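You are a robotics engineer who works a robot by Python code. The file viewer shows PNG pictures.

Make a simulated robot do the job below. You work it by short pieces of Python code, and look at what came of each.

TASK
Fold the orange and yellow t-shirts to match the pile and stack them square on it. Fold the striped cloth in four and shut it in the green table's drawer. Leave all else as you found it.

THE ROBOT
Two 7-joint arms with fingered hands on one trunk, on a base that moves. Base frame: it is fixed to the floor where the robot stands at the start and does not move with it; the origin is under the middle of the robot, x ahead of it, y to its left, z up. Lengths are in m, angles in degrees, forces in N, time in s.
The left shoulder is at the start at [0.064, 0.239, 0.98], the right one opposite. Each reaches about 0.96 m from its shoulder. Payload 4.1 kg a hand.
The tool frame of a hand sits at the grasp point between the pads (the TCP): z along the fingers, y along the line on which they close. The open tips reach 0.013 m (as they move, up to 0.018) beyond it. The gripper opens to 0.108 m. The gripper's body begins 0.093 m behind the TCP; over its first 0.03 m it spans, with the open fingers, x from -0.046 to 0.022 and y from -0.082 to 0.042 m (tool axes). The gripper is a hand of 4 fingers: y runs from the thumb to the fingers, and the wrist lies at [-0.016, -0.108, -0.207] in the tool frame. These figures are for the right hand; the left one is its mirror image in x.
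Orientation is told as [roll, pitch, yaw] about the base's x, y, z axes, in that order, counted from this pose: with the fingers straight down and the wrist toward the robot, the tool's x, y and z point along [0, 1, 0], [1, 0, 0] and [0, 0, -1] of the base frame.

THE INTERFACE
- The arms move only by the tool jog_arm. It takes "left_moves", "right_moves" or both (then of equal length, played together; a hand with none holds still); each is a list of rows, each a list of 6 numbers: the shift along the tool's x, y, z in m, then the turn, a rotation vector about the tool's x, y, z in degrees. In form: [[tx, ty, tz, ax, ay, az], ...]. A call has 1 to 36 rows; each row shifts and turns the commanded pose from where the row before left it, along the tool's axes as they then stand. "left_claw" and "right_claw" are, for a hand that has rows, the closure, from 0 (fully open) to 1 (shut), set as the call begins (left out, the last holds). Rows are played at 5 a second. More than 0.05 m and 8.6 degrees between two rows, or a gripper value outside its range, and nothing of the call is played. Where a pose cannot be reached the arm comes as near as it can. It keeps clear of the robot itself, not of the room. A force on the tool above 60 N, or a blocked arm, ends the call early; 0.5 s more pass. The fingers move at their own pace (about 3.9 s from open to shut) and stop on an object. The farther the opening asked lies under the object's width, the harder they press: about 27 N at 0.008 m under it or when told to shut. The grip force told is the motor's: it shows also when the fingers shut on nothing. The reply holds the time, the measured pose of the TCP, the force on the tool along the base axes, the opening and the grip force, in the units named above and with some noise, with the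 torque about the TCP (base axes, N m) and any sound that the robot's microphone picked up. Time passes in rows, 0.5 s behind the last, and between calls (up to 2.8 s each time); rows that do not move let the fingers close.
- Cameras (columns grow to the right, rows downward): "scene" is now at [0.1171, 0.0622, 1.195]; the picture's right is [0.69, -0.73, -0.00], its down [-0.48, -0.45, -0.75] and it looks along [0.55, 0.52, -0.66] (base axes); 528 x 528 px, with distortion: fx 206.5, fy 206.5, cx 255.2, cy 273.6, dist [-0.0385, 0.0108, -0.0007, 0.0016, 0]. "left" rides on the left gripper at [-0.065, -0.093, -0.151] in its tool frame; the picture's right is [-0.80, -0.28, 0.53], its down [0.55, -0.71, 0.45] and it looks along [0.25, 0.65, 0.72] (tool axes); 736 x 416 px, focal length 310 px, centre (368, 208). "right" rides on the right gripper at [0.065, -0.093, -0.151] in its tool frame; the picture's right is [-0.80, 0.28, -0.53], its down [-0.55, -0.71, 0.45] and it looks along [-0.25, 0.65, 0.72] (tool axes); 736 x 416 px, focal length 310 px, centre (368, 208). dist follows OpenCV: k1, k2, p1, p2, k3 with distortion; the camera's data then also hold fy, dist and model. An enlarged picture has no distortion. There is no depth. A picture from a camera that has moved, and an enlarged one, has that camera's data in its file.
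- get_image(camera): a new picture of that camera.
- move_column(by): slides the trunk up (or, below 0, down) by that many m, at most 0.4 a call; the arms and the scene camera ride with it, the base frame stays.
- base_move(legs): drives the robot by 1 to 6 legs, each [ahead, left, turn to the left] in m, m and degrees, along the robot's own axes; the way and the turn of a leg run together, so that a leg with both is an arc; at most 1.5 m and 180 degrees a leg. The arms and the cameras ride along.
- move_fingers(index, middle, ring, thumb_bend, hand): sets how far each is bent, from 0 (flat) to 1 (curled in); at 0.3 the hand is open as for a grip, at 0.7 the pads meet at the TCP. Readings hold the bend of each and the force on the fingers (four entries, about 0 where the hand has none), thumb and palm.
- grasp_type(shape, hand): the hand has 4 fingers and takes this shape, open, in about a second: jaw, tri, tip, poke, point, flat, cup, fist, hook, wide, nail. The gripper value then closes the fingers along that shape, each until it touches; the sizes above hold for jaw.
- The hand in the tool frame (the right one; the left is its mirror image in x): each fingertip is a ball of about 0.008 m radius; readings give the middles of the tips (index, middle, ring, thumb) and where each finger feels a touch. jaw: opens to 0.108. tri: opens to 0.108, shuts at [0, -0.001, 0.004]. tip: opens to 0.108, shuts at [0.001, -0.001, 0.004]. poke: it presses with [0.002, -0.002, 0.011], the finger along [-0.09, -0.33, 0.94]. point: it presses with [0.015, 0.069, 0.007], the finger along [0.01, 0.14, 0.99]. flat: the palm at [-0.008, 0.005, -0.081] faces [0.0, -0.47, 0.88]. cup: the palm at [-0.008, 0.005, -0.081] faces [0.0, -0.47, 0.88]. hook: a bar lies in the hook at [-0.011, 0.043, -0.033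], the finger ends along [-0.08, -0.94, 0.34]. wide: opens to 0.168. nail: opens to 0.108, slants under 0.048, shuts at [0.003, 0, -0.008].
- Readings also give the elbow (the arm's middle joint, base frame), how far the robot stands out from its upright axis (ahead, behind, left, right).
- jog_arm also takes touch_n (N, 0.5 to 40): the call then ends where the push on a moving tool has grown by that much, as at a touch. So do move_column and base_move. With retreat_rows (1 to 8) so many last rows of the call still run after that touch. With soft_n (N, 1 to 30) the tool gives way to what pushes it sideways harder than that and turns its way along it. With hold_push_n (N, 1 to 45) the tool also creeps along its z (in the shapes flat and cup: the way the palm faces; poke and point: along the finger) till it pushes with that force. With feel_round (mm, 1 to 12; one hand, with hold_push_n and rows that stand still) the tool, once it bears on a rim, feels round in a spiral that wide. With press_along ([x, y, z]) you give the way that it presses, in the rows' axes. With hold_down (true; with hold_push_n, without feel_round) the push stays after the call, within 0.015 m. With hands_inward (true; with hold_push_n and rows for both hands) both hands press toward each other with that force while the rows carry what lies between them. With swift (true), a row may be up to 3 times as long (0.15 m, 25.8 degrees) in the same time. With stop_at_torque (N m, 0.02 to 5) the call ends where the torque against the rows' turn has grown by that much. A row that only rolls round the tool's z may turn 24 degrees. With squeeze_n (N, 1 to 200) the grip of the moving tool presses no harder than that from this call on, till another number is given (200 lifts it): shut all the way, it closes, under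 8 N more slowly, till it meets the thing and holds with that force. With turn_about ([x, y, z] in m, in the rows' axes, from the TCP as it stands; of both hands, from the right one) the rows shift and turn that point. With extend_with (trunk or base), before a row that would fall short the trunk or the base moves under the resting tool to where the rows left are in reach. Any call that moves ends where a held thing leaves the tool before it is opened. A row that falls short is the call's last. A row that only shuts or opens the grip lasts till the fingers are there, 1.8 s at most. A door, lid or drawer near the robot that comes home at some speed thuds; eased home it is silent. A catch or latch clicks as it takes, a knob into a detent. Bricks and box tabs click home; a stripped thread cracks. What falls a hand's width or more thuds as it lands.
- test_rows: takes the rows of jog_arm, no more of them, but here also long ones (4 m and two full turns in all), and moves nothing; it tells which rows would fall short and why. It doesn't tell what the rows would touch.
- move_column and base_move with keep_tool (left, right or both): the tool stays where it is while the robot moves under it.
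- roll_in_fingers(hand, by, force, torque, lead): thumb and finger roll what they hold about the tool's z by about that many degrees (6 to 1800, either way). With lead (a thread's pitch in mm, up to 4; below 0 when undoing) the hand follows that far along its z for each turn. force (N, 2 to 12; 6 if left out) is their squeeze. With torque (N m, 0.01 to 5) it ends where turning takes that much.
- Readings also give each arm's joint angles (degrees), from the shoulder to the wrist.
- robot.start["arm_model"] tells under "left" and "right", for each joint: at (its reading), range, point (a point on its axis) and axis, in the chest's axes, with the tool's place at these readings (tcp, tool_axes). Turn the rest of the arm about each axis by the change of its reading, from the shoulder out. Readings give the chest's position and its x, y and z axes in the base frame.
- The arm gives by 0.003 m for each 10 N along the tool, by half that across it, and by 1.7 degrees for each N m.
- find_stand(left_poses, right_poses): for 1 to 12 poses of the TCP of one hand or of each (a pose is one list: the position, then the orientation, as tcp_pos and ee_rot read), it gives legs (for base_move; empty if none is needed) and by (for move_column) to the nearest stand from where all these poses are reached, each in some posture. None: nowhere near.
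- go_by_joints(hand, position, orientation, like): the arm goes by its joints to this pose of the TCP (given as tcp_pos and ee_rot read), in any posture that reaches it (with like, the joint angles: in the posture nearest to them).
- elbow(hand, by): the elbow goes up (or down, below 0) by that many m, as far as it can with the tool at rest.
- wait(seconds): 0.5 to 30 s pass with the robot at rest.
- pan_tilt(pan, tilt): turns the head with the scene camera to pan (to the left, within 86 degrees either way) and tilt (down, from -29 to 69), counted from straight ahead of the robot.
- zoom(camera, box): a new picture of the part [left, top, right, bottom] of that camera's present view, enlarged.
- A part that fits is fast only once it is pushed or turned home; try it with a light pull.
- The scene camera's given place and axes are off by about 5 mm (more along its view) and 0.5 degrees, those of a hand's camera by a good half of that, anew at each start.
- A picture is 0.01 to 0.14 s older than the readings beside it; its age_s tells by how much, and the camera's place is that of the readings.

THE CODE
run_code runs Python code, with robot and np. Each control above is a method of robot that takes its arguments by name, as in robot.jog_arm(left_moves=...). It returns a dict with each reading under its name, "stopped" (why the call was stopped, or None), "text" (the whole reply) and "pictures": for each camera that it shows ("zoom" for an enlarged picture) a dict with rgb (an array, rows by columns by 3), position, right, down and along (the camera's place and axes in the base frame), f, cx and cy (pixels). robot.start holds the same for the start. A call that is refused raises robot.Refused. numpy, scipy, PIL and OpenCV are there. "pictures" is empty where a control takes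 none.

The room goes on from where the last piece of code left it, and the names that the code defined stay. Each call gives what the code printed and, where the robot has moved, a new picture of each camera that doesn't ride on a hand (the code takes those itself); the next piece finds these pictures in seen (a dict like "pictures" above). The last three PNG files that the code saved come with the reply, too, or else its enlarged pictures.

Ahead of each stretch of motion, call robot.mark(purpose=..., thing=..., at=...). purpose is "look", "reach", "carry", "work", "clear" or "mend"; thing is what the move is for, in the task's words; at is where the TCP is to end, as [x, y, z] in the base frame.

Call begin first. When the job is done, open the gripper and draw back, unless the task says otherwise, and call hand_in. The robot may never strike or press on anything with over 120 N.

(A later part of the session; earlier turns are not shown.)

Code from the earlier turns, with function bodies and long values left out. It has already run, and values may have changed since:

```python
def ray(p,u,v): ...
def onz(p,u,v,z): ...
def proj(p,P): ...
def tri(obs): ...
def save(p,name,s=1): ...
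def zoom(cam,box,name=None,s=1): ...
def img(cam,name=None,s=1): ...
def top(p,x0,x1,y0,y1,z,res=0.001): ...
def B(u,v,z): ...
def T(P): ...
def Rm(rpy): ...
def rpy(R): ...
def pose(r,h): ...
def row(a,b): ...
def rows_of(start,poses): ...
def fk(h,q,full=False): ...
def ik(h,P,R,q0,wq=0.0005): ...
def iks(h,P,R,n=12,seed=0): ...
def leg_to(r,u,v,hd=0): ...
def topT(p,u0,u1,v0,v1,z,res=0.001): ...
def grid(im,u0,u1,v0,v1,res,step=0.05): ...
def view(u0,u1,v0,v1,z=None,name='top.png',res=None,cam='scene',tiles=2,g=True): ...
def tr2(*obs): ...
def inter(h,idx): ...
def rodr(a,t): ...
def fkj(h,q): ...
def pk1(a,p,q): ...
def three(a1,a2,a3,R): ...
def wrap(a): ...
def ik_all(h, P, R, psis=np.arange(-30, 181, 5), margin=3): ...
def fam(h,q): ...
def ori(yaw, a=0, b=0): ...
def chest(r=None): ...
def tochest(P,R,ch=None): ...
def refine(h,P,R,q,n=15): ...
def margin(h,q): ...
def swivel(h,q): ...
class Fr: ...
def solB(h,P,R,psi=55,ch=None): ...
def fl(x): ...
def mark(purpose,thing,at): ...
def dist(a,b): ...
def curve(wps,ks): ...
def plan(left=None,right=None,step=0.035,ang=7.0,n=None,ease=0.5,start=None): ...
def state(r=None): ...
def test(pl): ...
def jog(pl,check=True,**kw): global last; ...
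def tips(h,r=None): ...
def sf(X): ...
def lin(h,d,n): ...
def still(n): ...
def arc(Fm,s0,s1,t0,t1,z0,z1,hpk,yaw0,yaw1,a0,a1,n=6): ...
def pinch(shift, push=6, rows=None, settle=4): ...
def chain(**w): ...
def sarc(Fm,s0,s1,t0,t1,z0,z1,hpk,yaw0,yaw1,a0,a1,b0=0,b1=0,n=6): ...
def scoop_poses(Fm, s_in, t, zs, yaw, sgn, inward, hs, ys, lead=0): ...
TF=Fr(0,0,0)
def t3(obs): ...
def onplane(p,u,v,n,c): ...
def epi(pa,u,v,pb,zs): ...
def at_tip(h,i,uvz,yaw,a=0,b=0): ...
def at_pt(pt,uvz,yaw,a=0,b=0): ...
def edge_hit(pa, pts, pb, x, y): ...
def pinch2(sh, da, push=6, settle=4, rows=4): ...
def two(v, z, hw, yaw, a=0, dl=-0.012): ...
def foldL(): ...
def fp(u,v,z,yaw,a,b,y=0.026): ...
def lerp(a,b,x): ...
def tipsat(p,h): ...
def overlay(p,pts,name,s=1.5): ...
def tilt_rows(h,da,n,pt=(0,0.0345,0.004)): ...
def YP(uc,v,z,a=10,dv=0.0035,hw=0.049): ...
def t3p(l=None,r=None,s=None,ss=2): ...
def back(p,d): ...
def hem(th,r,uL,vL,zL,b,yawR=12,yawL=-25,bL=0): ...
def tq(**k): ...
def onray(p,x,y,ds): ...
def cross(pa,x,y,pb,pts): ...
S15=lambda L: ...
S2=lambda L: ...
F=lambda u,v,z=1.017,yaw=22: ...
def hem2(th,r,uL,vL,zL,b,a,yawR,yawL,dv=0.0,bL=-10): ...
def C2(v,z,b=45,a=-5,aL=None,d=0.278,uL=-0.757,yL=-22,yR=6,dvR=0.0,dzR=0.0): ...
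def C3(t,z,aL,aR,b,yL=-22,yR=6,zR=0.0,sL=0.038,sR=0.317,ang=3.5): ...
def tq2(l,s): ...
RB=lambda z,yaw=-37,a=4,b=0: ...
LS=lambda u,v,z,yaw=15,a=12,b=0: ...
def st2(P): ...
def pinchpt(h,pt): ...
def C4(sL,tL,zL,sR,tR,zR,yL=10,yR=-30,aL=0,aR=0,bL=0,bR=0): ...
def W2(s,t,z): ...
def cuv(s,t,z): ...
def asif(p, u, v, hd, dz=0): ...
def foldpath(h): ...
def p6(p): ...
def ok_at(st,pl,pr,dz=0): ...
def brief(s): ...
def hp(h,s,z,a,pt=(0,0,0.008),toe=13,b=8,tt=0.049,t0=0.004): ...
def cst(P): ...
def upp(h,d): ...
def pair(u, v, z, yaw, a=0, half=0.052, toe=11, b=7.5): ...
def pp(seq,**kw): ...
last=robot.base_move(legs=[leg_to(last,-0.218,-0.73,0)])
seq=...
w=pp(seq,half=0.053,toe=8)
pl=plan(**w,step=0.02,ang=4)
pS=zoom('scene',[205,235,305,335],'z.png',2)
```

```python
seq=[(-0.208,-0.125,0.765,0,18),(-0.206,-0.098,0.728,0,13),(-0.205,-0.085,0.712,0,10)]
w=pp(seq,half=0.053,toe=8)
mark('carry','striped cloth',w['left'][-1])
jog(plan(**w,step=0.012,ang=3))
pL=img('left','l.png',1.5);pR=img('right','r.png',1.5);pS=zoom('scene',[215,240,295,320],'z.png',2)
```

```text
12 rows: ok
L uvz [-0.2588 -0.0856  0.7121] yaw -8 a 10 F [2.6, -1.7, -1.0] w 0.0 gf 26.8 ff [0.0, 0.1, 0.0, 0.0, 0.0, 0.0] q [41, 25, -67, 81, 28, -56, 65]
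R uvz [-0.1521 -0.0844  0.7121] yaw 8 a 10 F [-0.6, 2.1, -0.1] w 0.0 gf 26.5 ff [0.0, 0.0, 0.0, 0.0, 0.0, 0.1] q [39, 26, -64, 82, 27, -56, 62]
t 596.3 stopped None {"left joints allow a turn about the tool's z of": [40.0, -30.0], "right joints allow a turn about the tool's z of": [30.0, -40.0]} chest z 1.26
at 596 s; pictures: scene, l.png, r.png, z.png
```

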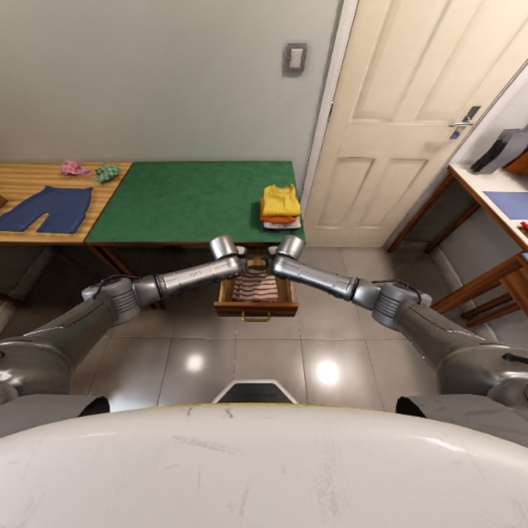

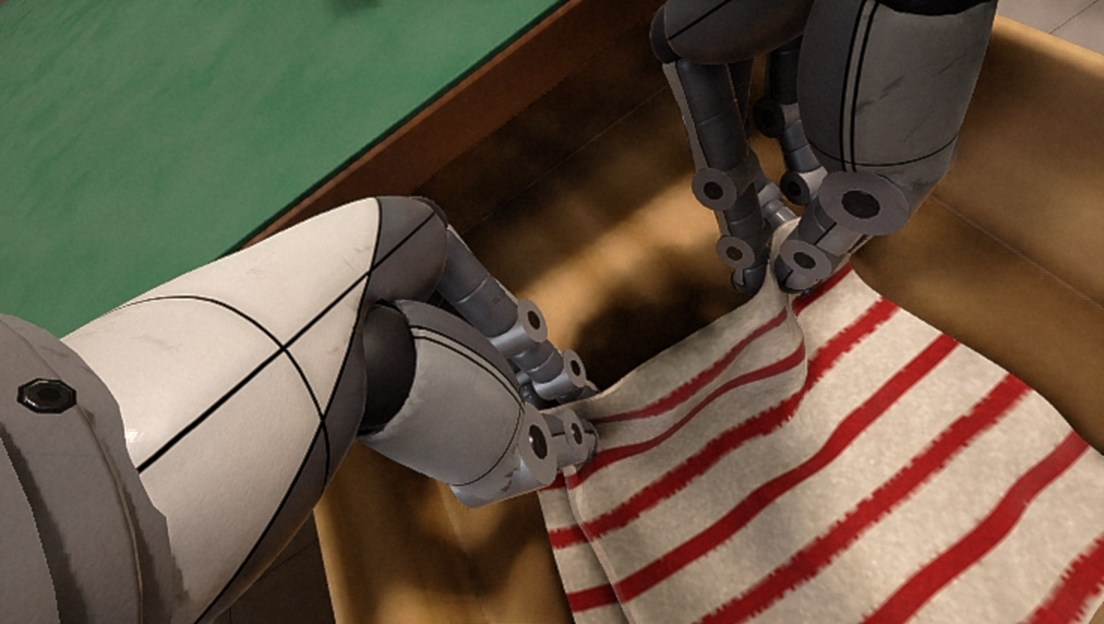

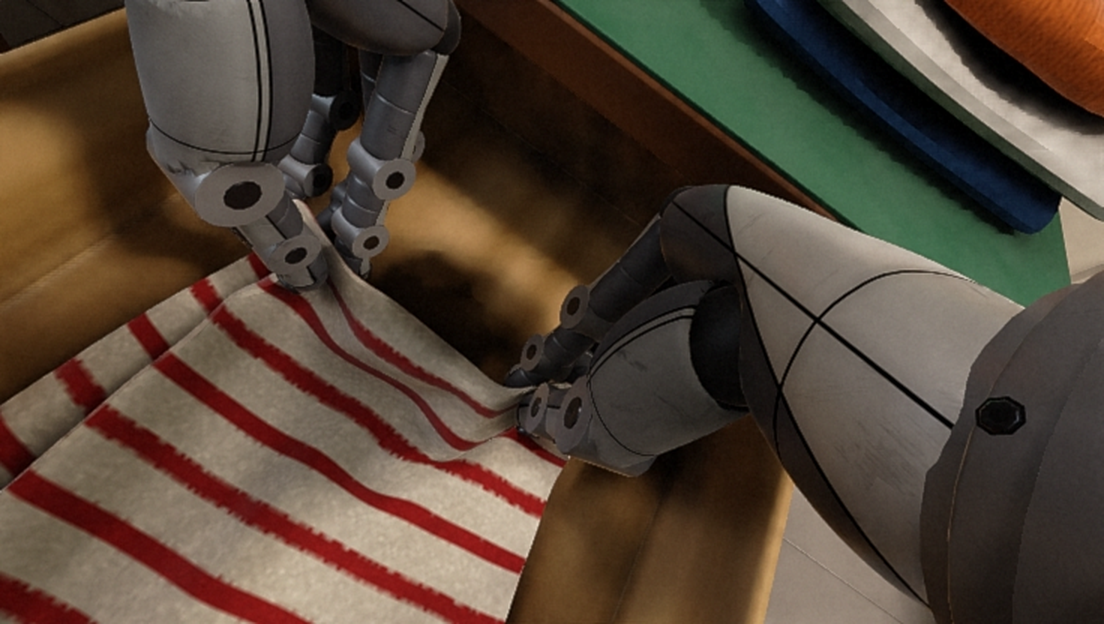

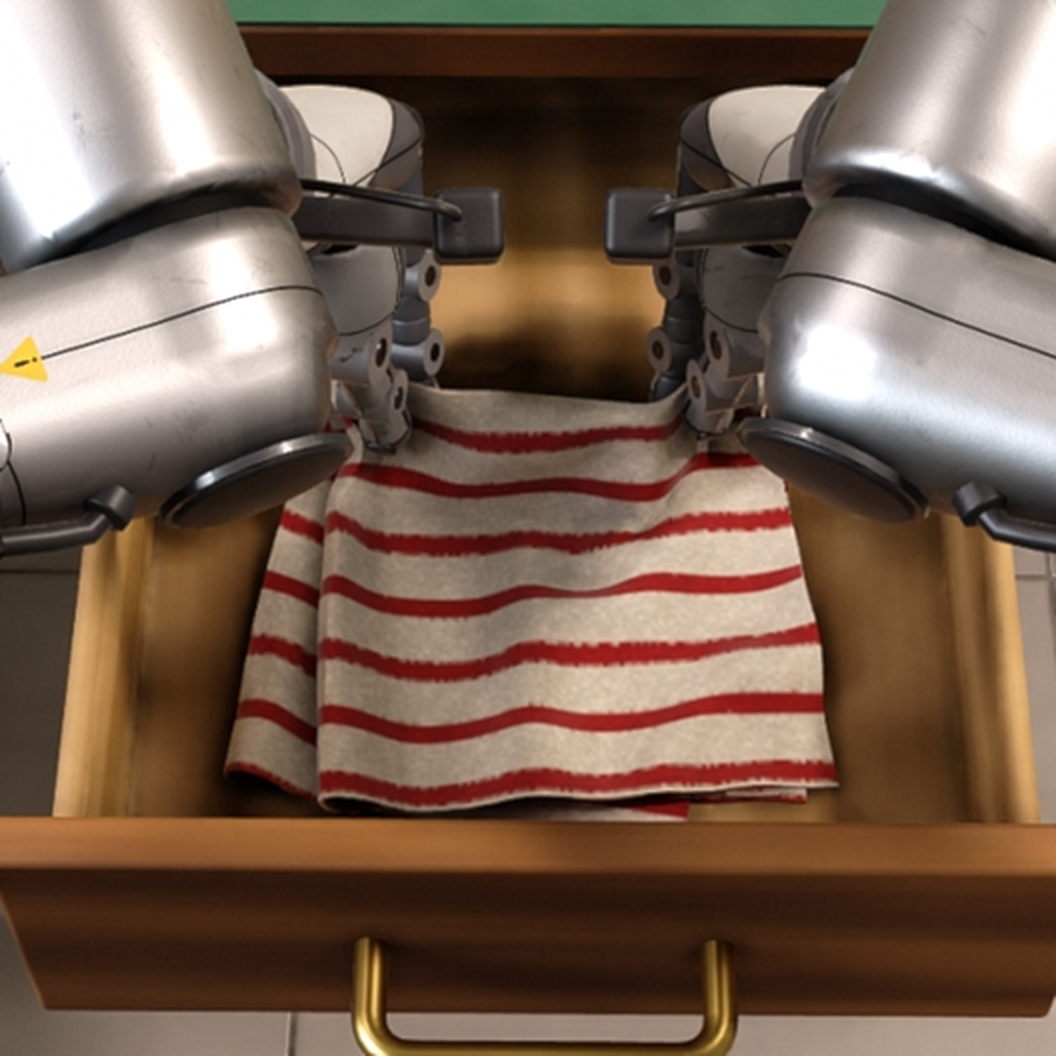

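```python
w=pp([(-0.205,-0.083,0.704,0,10)],half=0.054,toe=8)
mark('carry','striped cloth',w['left'][-1])
jog(plan(**w,n=2),check=False)
w=pp([(-0.205,-0.074,0.705,0,6)],half=0.054,toe=8)
w2=pp([(-0.205,-0.078,0.745,0,3)],half=0.054,toe=8)
mark('clear','striped cloth',w2['left'][-1])
pl=plan(**w,n=7,ease=0)
p2=plan(**w2,n=4,start={h:w[h][-1] for h in w})
jog({k:pl[k]+p2[k] for k in pl},left_claw=0.72,right_claw=0.72)
pL=img('left','l.png',1.5);pR=img('right','r.png',1.5);pS=zoom('scene',[215,240,295,320],'z.png',2)
```

```text
L uvz [-0.2586 -0.083   0.7042] yaw -8 a 10 F [3.4, -0.5, 1.1] w 0.0 gf 26.4 ff [0.1, 0.1, 0.0, 0.1, 0.1, 0.0] q [41, 24, -68, 79, 28, -54, 65]
R uvz [-0.1511 -0.0832  0.7043] yaw 8 a 10 F [-1.8, 0.5, 0.0] w 0.0 gf 27.2 ff [0.0, 0.0, 0.0, 0.0, 0.0, 0.0] q [39, 26, -65, 80, 27, -54, 63]
t 597.4 stopped None {"left joints allow a turn about the tool's z of": [40.0, -30.0], "right joints allow a turn about the tool's z of": [30.0, -40.0]} chest z 1.2602
11 rows: ok
L uvz [-0.2597 -0.0777  0.7449] yaw -8 a 3 F [0.9, -2.6, -1.2] w 0.0324 gf 0.1 ff [0.1, 0.0, 0.0, 0.0, 0.0, 0.0] q [39, 27, -66, 87, 19, -57, 68]
R uvz [-0.1502 -0.0776  0.7449] yaw 8 a 3 F [-1.9, 2.0, -0.6] w 0.0312 gf 0.0 ff [0.0, 0.0, 0.0, 0.0, 0.0, 0.0] q [38, 28, -63, 88, 20, -57, 66]
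t 600.0 stopped None {"left joints allow a turn about the tool's z of": [40.0, -30.0], "right joints allow a turn about the tool's z of": [30.0, -50.0]} chest z 1.2602
at 600 s; pictures: scene, l.png, r.png, z.png
```

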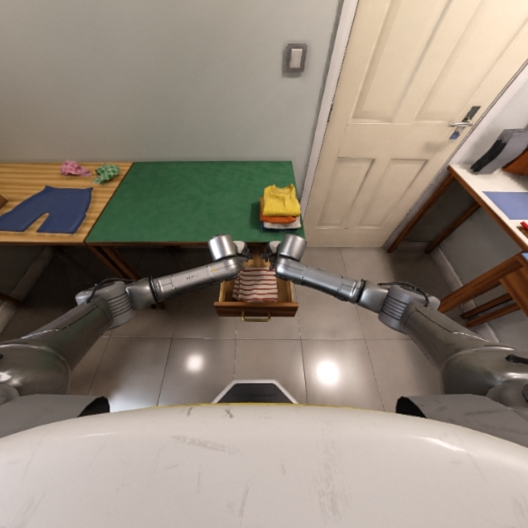

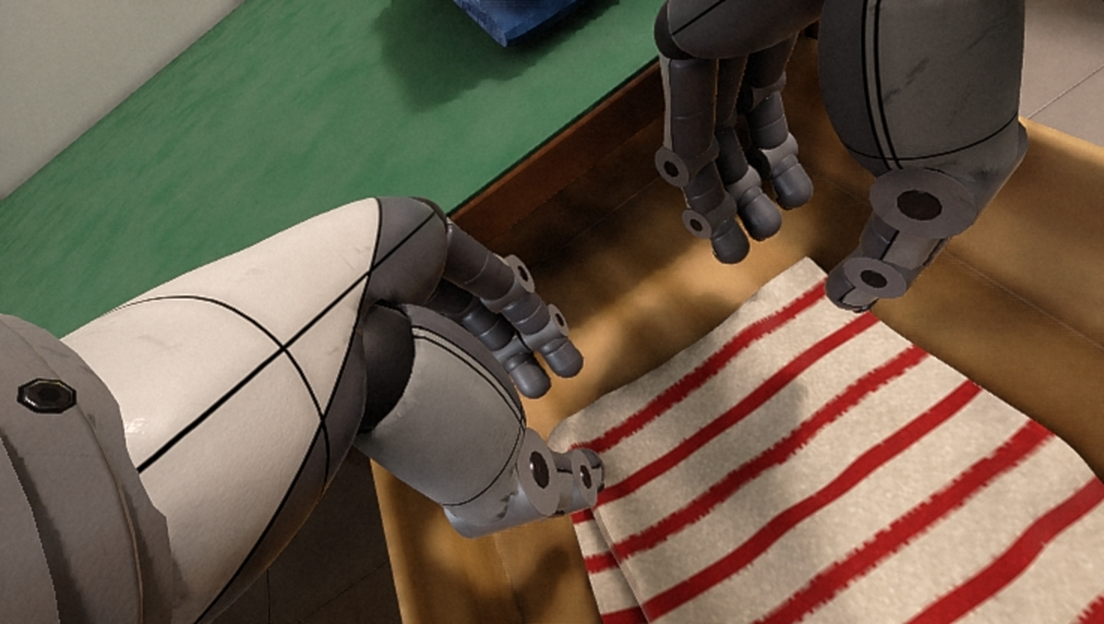

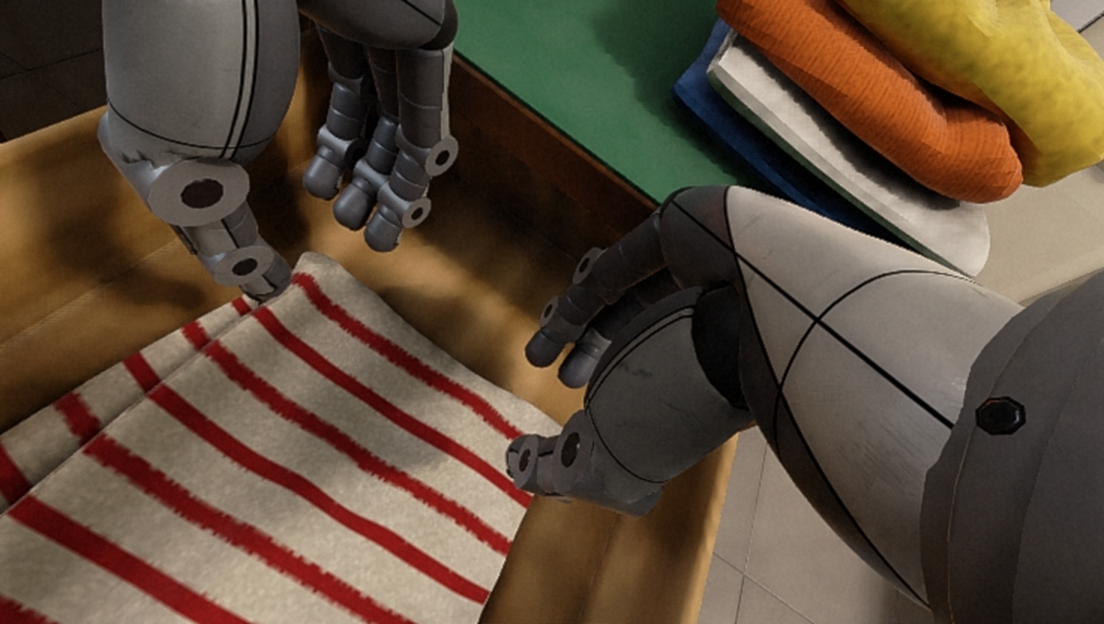

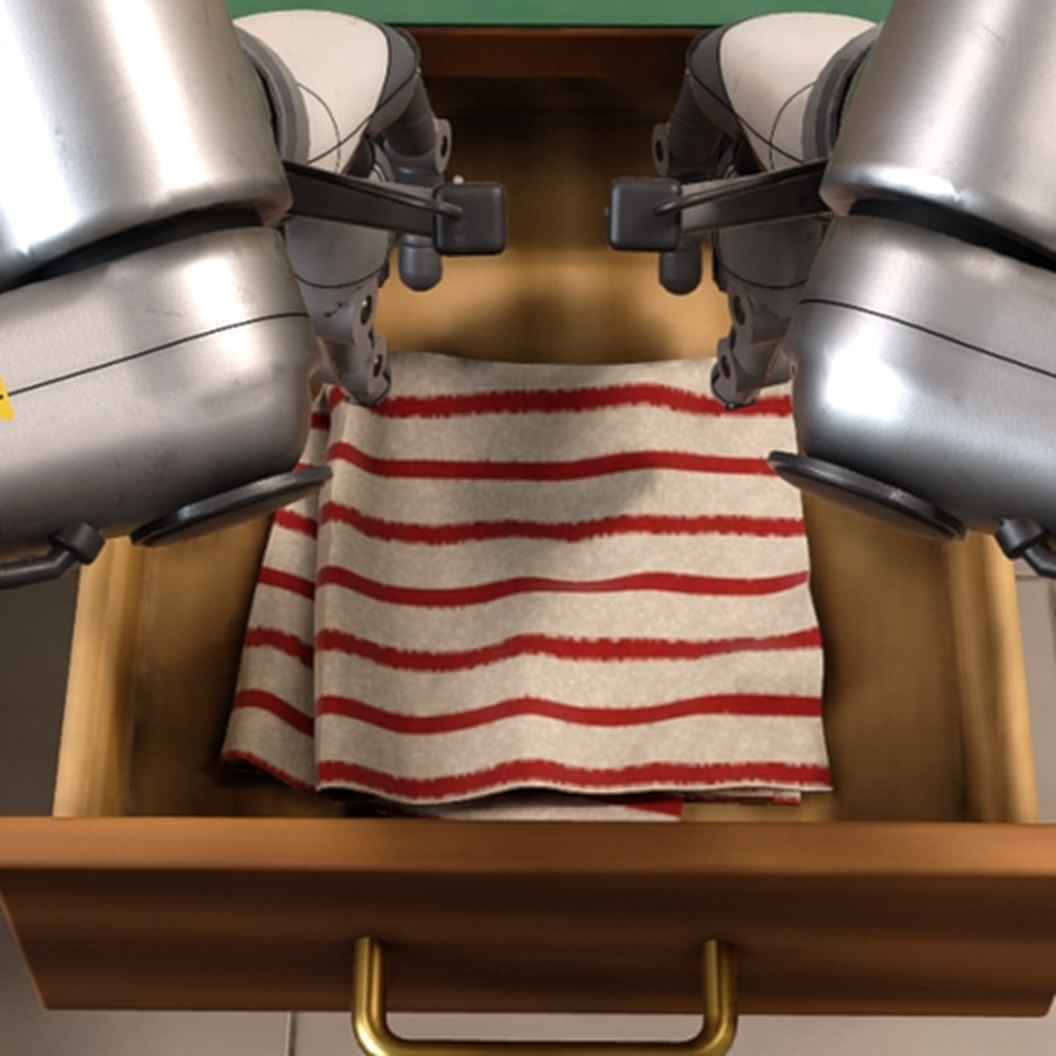

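```python
for yaw,a_ in [(0,-65),(20,-65),(35,-65),(20,-50),(35,-50)]:
    s=[TF.pose(-0.14,-0.12,0.83,10,-3,5),TF.pose(-0.125,-0.27,0.86,yaw*0.7,-30,3),TF.pose(-0.115,-0.335,0.79,yaw,a_+8,0),TF.pose(-0.115,-0.315,0.728,yaw,a_,0),TF.pose(-0.115,-0.15,0.728,yaw,a_,0),TF.pose(-0.115,0.03,0.728,yaw,a_,0)]
    print(yaw,a_);chain(right=s)
```

```text
0 -65
6 rows: ok
20 -65
6 rows: ok
35 -65
6 rows: right hand would fall short: row 6 (row 6: the arm is stretched; short by 0.02 m and 0.0 degrees; the last pose is in reach with the trunk moved by -0.1 m; with extend_with the robot looks for a place from which the rows are in reach)
20 -50
6 rows: ok
35 -50
6 rows: ok
at 600 s; pictures: scene
```

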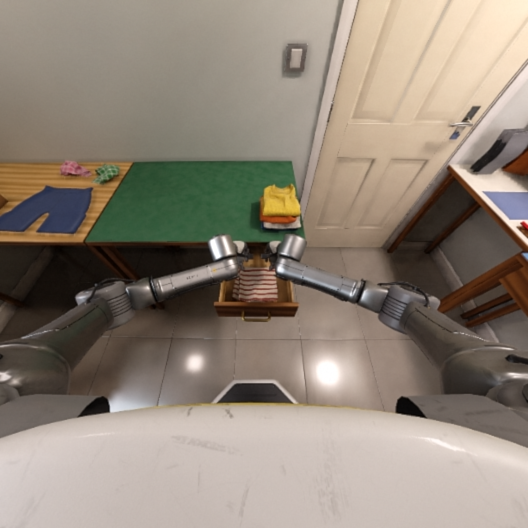

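```python
sr=[TF.pose(-0.142,-0.105,0.82,9,0,6),TF.pose(-0.125,-0.25,0.865,12,-28,3),TF.pose(-0.115,-0.338,0.80,15,-55,0),TF.pose(-0.115,-0.318,0.732,15,-65,0)]
sl=[TF.pose(-0.266,-0.105,0.82,-8,5,-6),TF.pose(-0.295,-0.17,0.875,-9,14,-5),TF.pose(-0.315,-0.22,0.895,-10,22,-4),TF.pose(-0.32,-0.235,0.90,-10,25,-4)]
mark('reach','drawer',sr[-1])
jog(plan(left=sl,right=sr,step=0.03,ang=6),right_claw=0.95)
print(tips('right').round(3))
pL=img('left','l.png',1.5);pS=zoom('scene',[215,240,295,320],'z.png',2);view(-0.40,-0.02,-0.33,0.05,z=0.692,tiles=1)
```

```text
17 rows: ok
L uvz [-0.3198 -0.2348  0.9002] yaw -10 a 25 F [0.8, 0.1, -0.4] w 0.0324 gf 0.1 ff [0.0, 0.0, 0.0, 0.0, 0.0, 0.0] q [44, 43, -58, 126, 51, -94, 72]
R uvz [-0.1149 -0.3171  0.7317] yaw 15 a -65 F [-0.4, 2.2, -1.8] w 0.0055 gf 0.1 ff [0.0, 0.0, 0.0, 0.0, 0.0, 0.0] q [4, 33, -73, 78, -111, -71, 143]
t 603.9 stopped None {"left joints allow a turn about the tool's z of": [230.0, -100.0], "right joints allow a turn about the tool's z of": [60.0, -160.0]} chest z 1.2603
[[-0.126 -0.312  0.739]
 [-0.107 -0.306  0.739]
 [-0.09  -0.304  0.741]
 [-0.115 -0.319  0.721]]
at 604 s; pictures: scene, l.png, z.png, top.png
```

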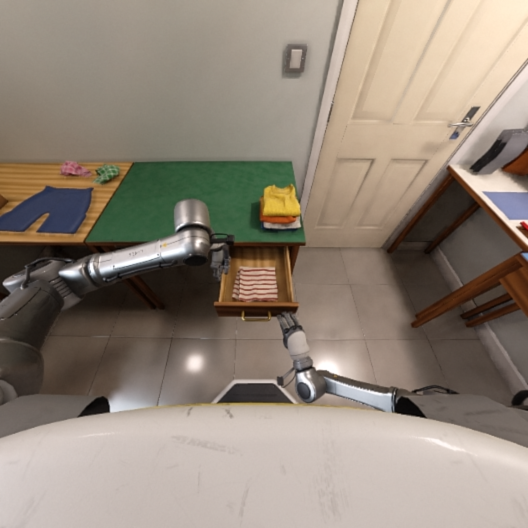

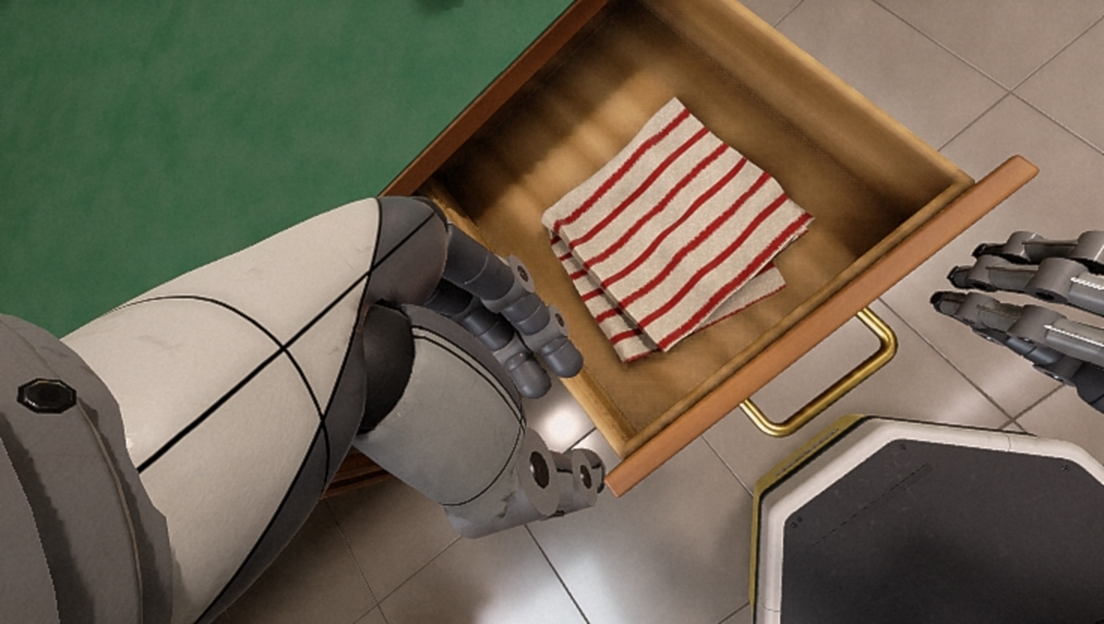

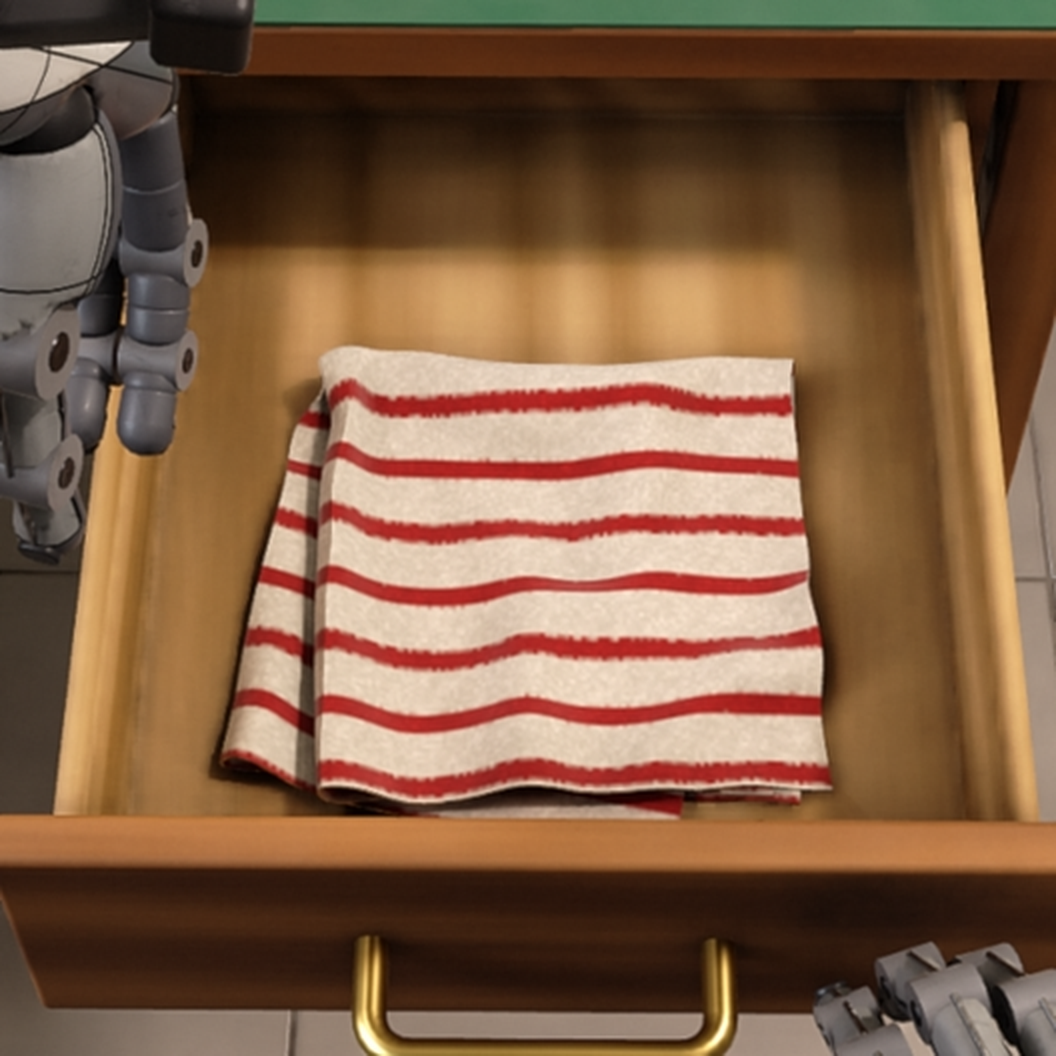

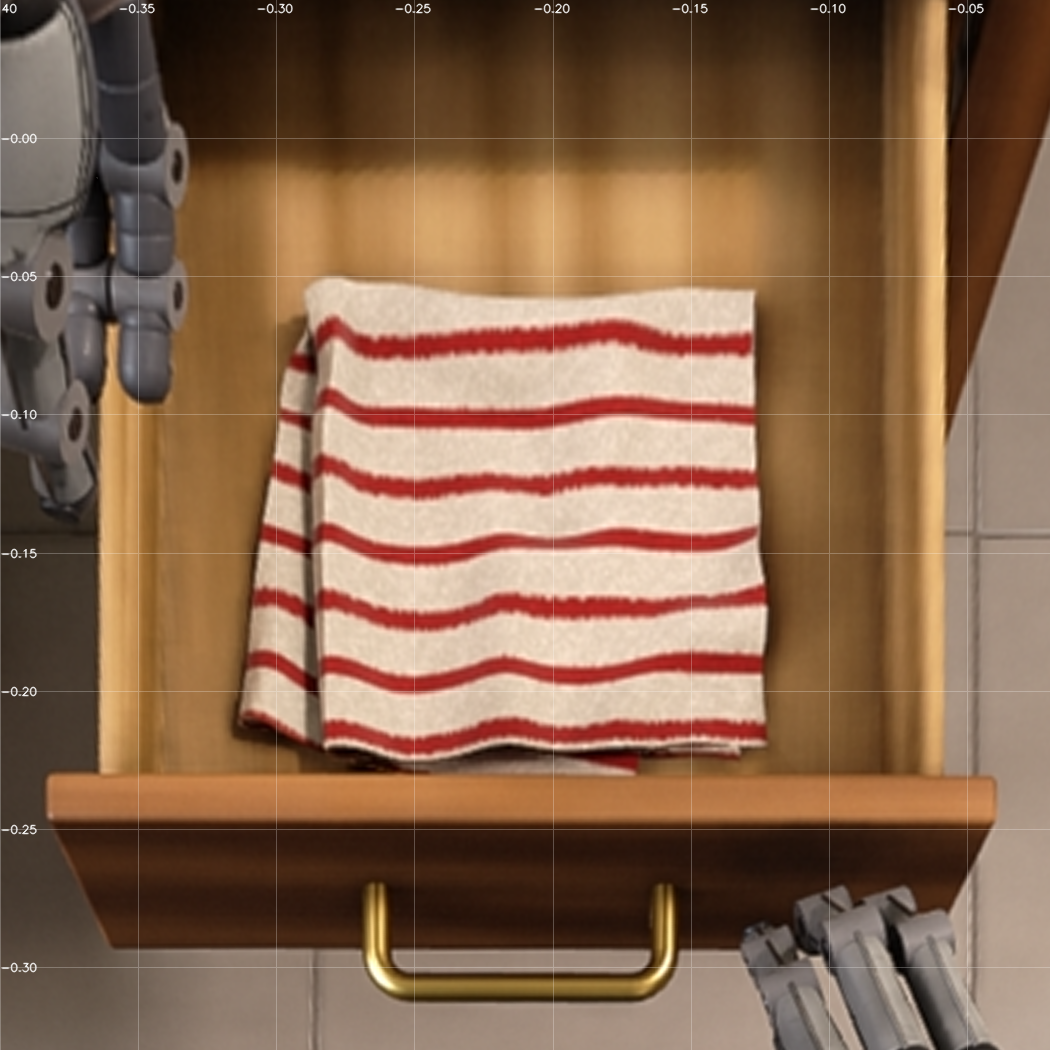

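```python
mark('work','drawer',TF.pose(-0.115,-0.01,0.732,15,-65,0))
dv=B(0,1,0)-B(0,0,0)
steps=[0.004,0.005,0.007,0.01,0.014]+[0.018]*10+[0.014,0.011,0.008]
R_=pose(last,'right')[1]
jog({'right_moves':[fl(R_.T@dv*s_)+[0.,0.,0.] for s_ in steps]})
print(last.get('sound'),tips('right').round(3))
if not last['stopped']:
    jog({'right_moves':lin('right',dv*0.08,20)},touch_n=10)
    print(tips('right').round(3));print([x for x in last['text'].split('\n') if 'sound' in x.lower() or 'heard' in x.lower()])
pL=img('left','l.png',1.5);pR=img('right','r.png',1.5);pS=zoom('scene',[215,200,315,300],'z.png',2)
```

```text
18 rows: ok
L uvz [-0.32   -0.2348  0.9001] yaw -10 a 25 F [1.0, 0.0, -0.5] w 0.0324 gf 0.1 ff [0.1, 0.1, 0.0, 0.0, 0.0, 0.1] q [44, 43, -58, 126, 51, -94, 72]
R uvz [-0.1141 -0.0643  0.7304] yaw 15 a -65 F [-0.3, 1.8, -1.1] w 0.006 gf 0.0 ff [0.0, 0.0, 0.9, 0.1, 0.1, 0.0] q [27, 23, -68, 48, -107, -59, 162]
t 607.9 stopped None {'right_touch': [None, None, [-0.0323, 0.0096, 0.0087], None], "right joints allow a turn about the tool's z of": [30.0, -300.0]} chest z 1.2603
None [[-0.125 -0.059  0.738]
 [-0.106 -0.054  0.738]
 [-0.089 -0.052  0.74 ]
 [-0.114 -0.067  0.72 ]]
20 rows: right hand would fall short: row 17, 19 (row 17: joint 7 at its end (1 is at the shoulder); short by 0.005 m and 0.0 degrees; another posture of the arm reaches the last pose; with extend_with the robot looks for a place from which the rows are in reach)
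Traceback (most recent call last):
  File "code254", line 8, in <module>
    jog({'right_moves':lin('right',dv*0.08,20)},touch_n=10)
    ~~~^^^^^^^^^^^^^^^^^^^^^^^^^^^^^^^^^^^^^^^^^^^^^^^^^^^^
  File "code18", line 37, in jog
    if check and n<=36 and not test(pl): raise RuntimeError('falls short')
                                         ^^^^^^^^^^^^^^^^^^^^^^^^^^^^^^^^^
RuntimeError: falls short
at 608 s; pictures: scene
```

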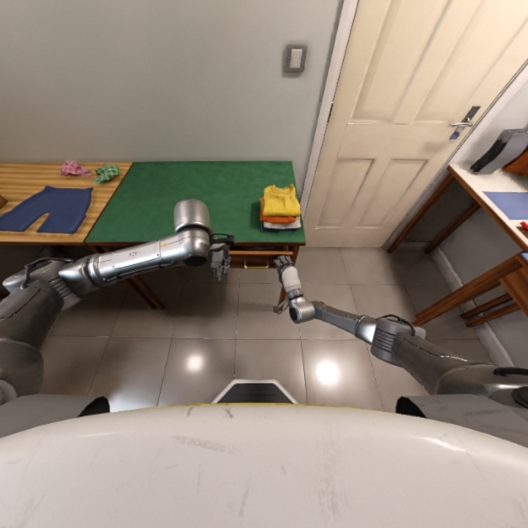

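```python
g=TF.pose(-0.112,0.012,0.731,6,-65,0)
pl=plan(right=[g],n=19,ease=0)
jog(pl,touch_n=10)
print(tips('right').round(3));print([x for x in last['text'].split('\n') if 'sound' in x.lower() or 'heard' in x.lower()])
pL=img('left','l.png',1.5);pR=img('right','r.png',1.5);pS=zoom('scene',[215,200,315,300],'z.png',2)
```

```text
19 rows: ok
L uvz [-0.3199 -0.2346  0.9003] yaw -10 a 25 F [0.2, -0.9, -0.7] w 0.0324 gf 0.1 ff [0.0, 0.0, 0.0, 0.0, 0.0, 0.0] q [44, 43, -58, 126, 51, -94, 72]
R uvz [-0.1132 -0.0091  0.7309] yaw 8 a -65 F [0.5, -2.1, -1.8] w 0.0055 gf 0.0 ff [0.2, 4.4, 0.2, 0.0, 0.0, 0.1] q [32, 15, -65, 34, -104, -60, 163]
t 611.7 stopped stopped in row 17 (right hand): the force on the tool changed by as much as was asked; the commanded pose now lies on the row's line, as far along as the tool got {'right_touch': [None, [-0.0143, 0.0149, 0.0094], None, None], "right joints allow a turn about the tool's z of": [20.0, -310.0], 'heard': 'thud', 'stopped in row 17 (right hand)': "the force on the tool changed by as much as was asked; the commanded pose now lies on the row's line, as far along as the tool got"} chest z 1.2602
[[-0.123 -0.002  0.738]
 [-0.104 -0.001  0.738]
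 [-0.086 -0.001  0.742]
 [-0.114 -0.011  0.72 ]]
['heard: thud']
at 612 s; pictures: scene, l.png, r.png, z.png
```

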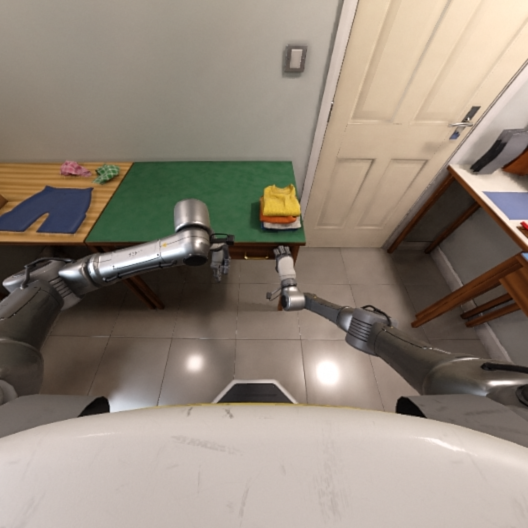

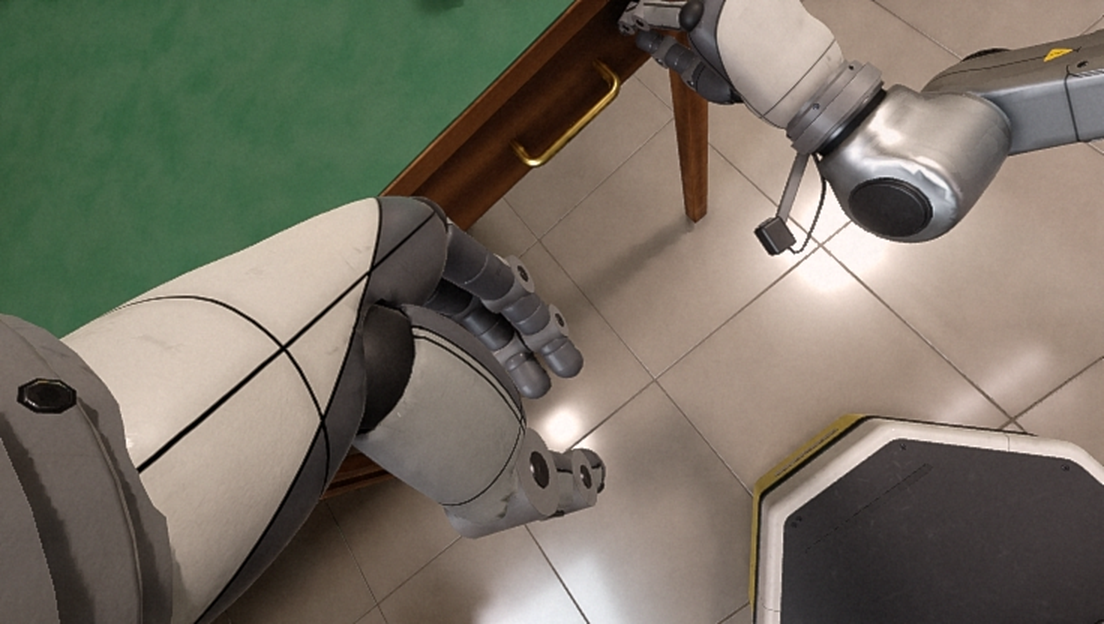

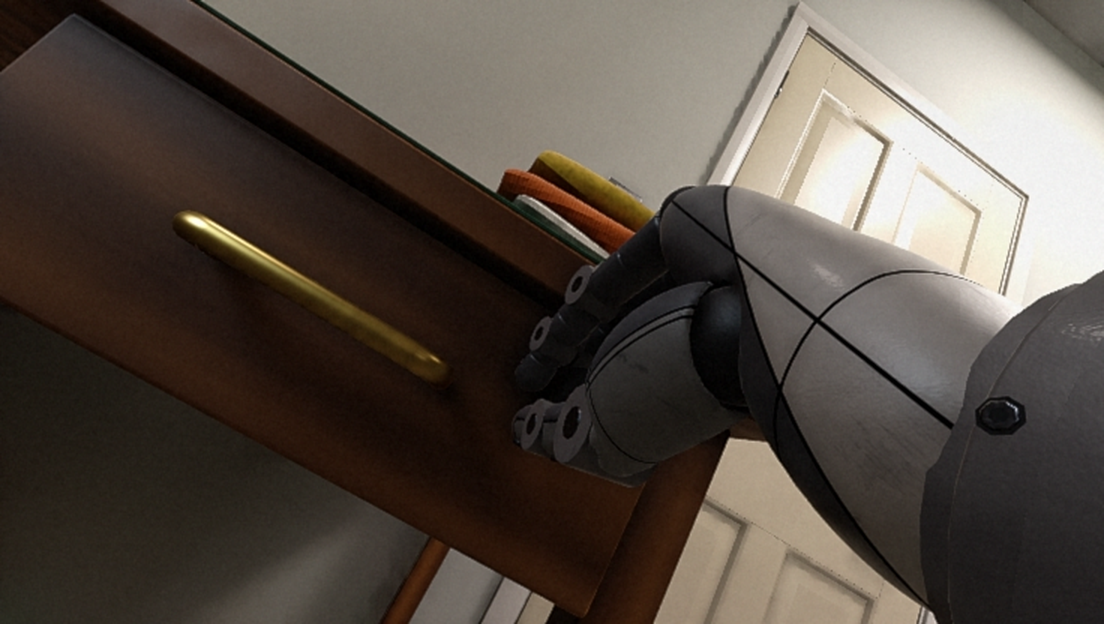

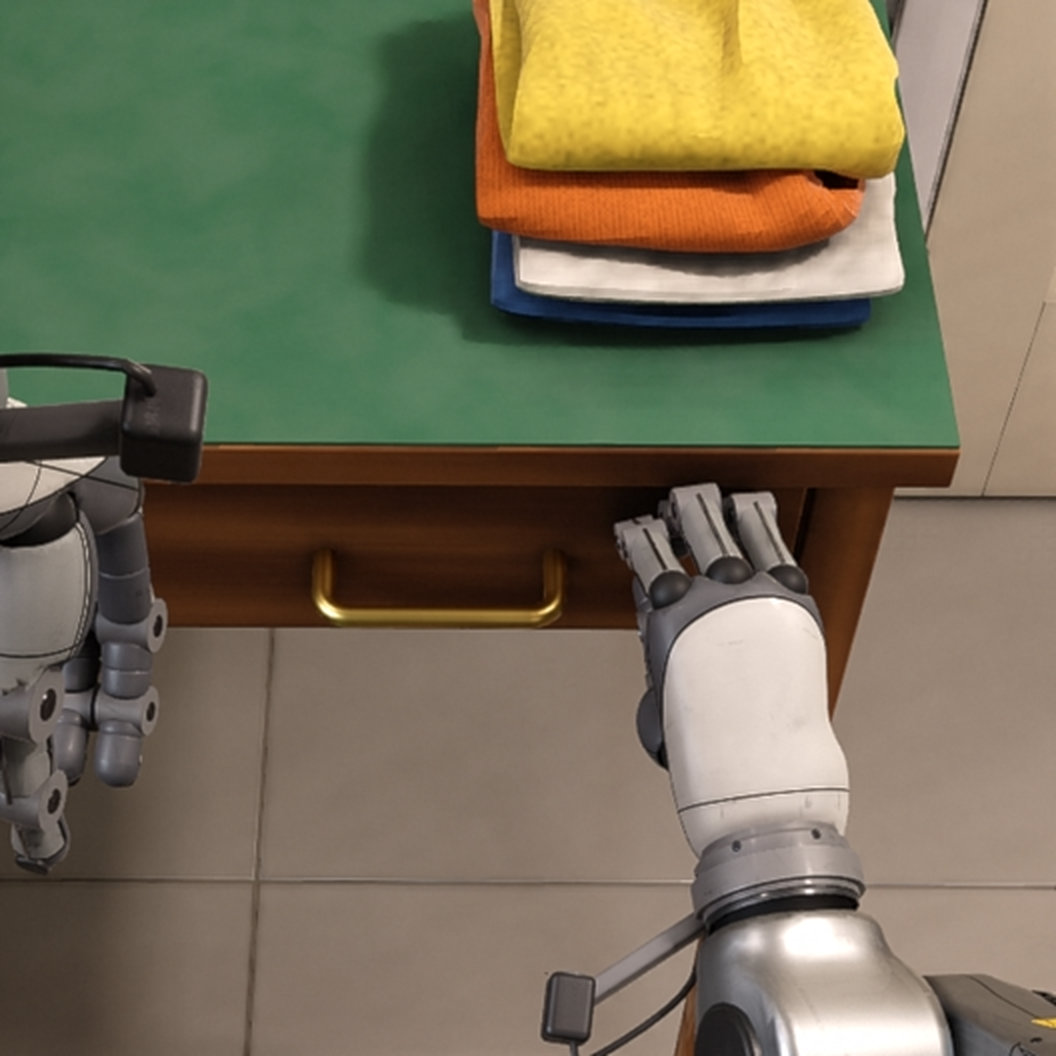

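```python
sr=[TF.pose(-0.11,-0.07,0.733,9,-63,0),TF.pose(-0.09,-0.17,0.80,12,-45,0),TF.pose(-0.06,-0.23,0.91,12,-20,0)]
mark('clear','drawer',sr[-1])
pl=plan(right=sr,step=0.02,ang=3.5)
pl['left_moves']=still(len(pl['right_moves']))
jog(pl,right_claw=0,left_claw=0)
pR=img('right','r.png',1.5);pS=zoom('scene',[235,165,325,255],'z.png',2)
view(-0.30,0.08,-0.02,0.36,z=0.89,tiles=1)
```

```text
19 rows: ok
L uvz [-0.3197 -0.2348  0.9002] yaw -10 a 25 F [0.6, -1.2, 0.0] w 0.1044 gf 0.0 ff [0.0, 0.0, 0.1, 0.1, 0.1, 0.0] q [44, 43, -58, 126, 51, -94, 72]
R uvz [-0.0591 -0.2276  0.911 ] yaw 12 a -20 F [-0.2, 1.5, -1.6] w 0.1058 gf 0.0 ff [0.1, 0.0, 0.0, 0.0, 0.1, 0.1] q [18, 50, -61, 136, -14, -72, 72]
t 616.0 stopped None {"left joints allow a turn about the tool's z of": [230.0, -100.0], "right joints allow a turn about the tool's z of": [80.0, -110.0]} chest z 1.2601
at 616 s; pictures: scene, r.png, z.png, top.png
```

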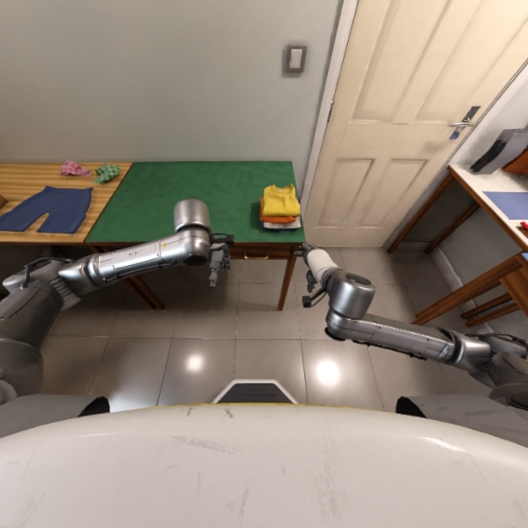

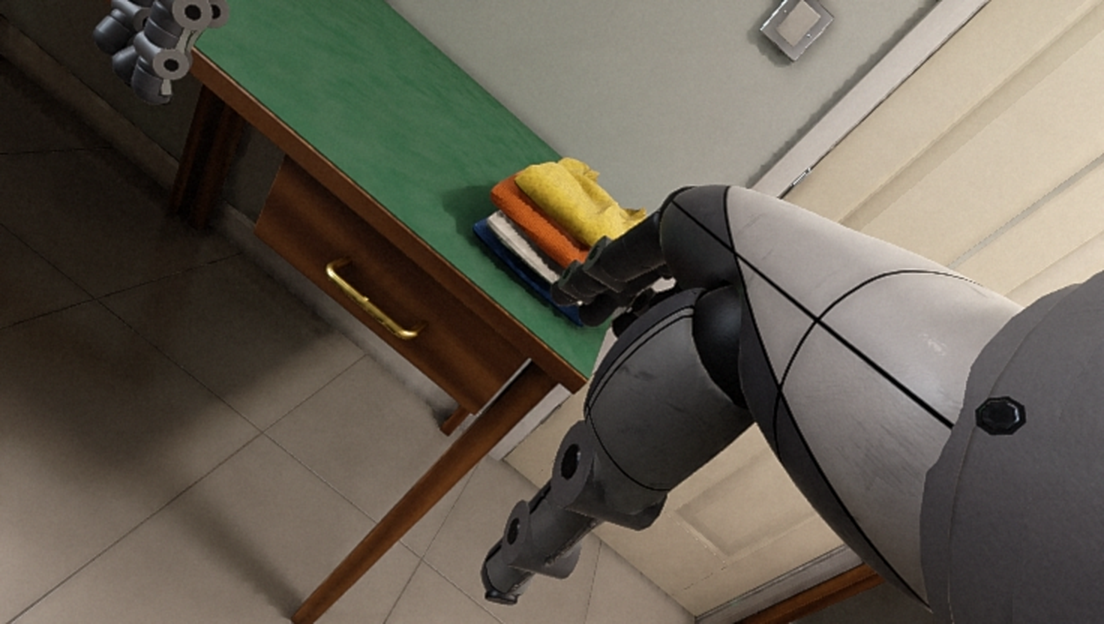

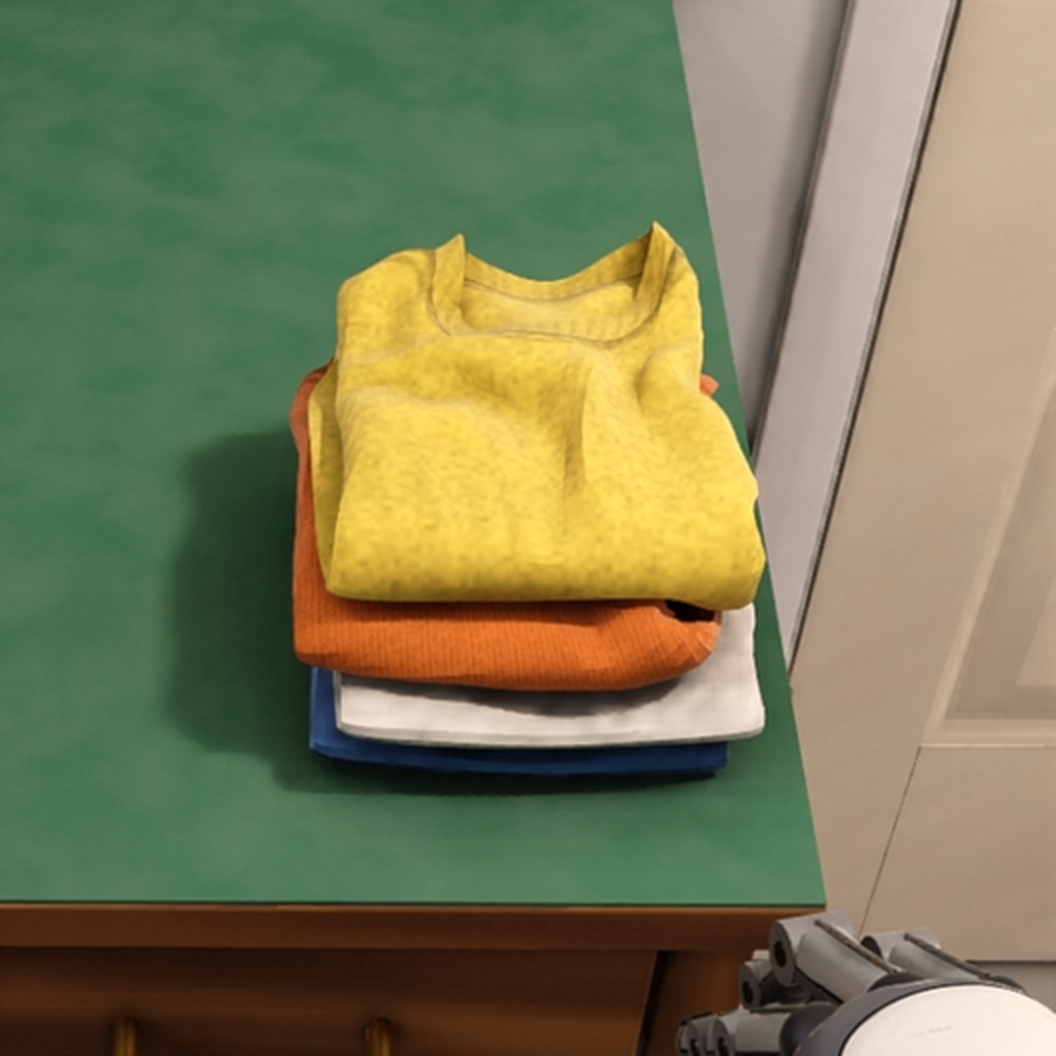

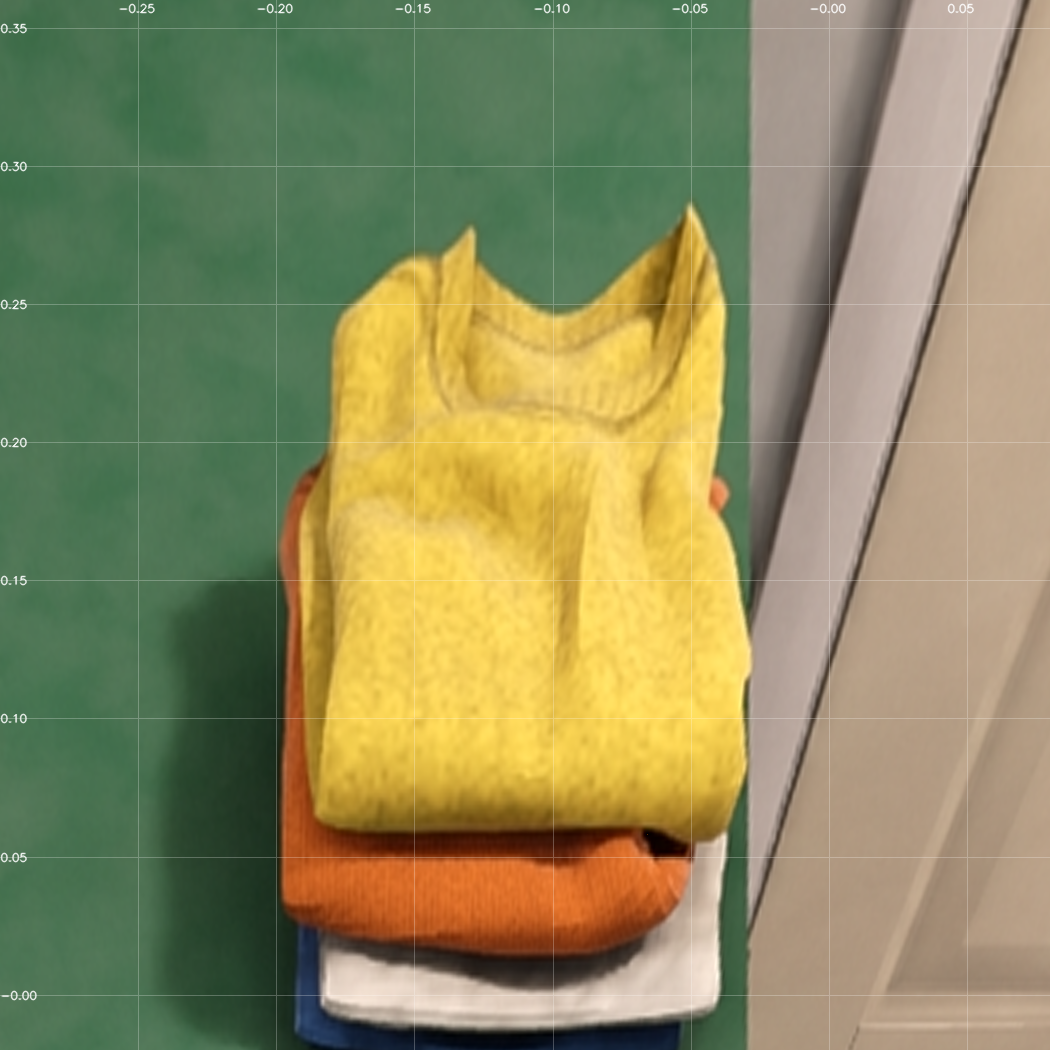

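```python
pS=zoom('scene',[215,200,315,300],'z.png',2)
a=zoom('scene',[0,130,160,290],'z1.png',2)
b=zoom('right',[140,70,420,330],'z2.png',1.5)
```

```text
at 616 s; pictures: z.png, z1.png, z2.png
```

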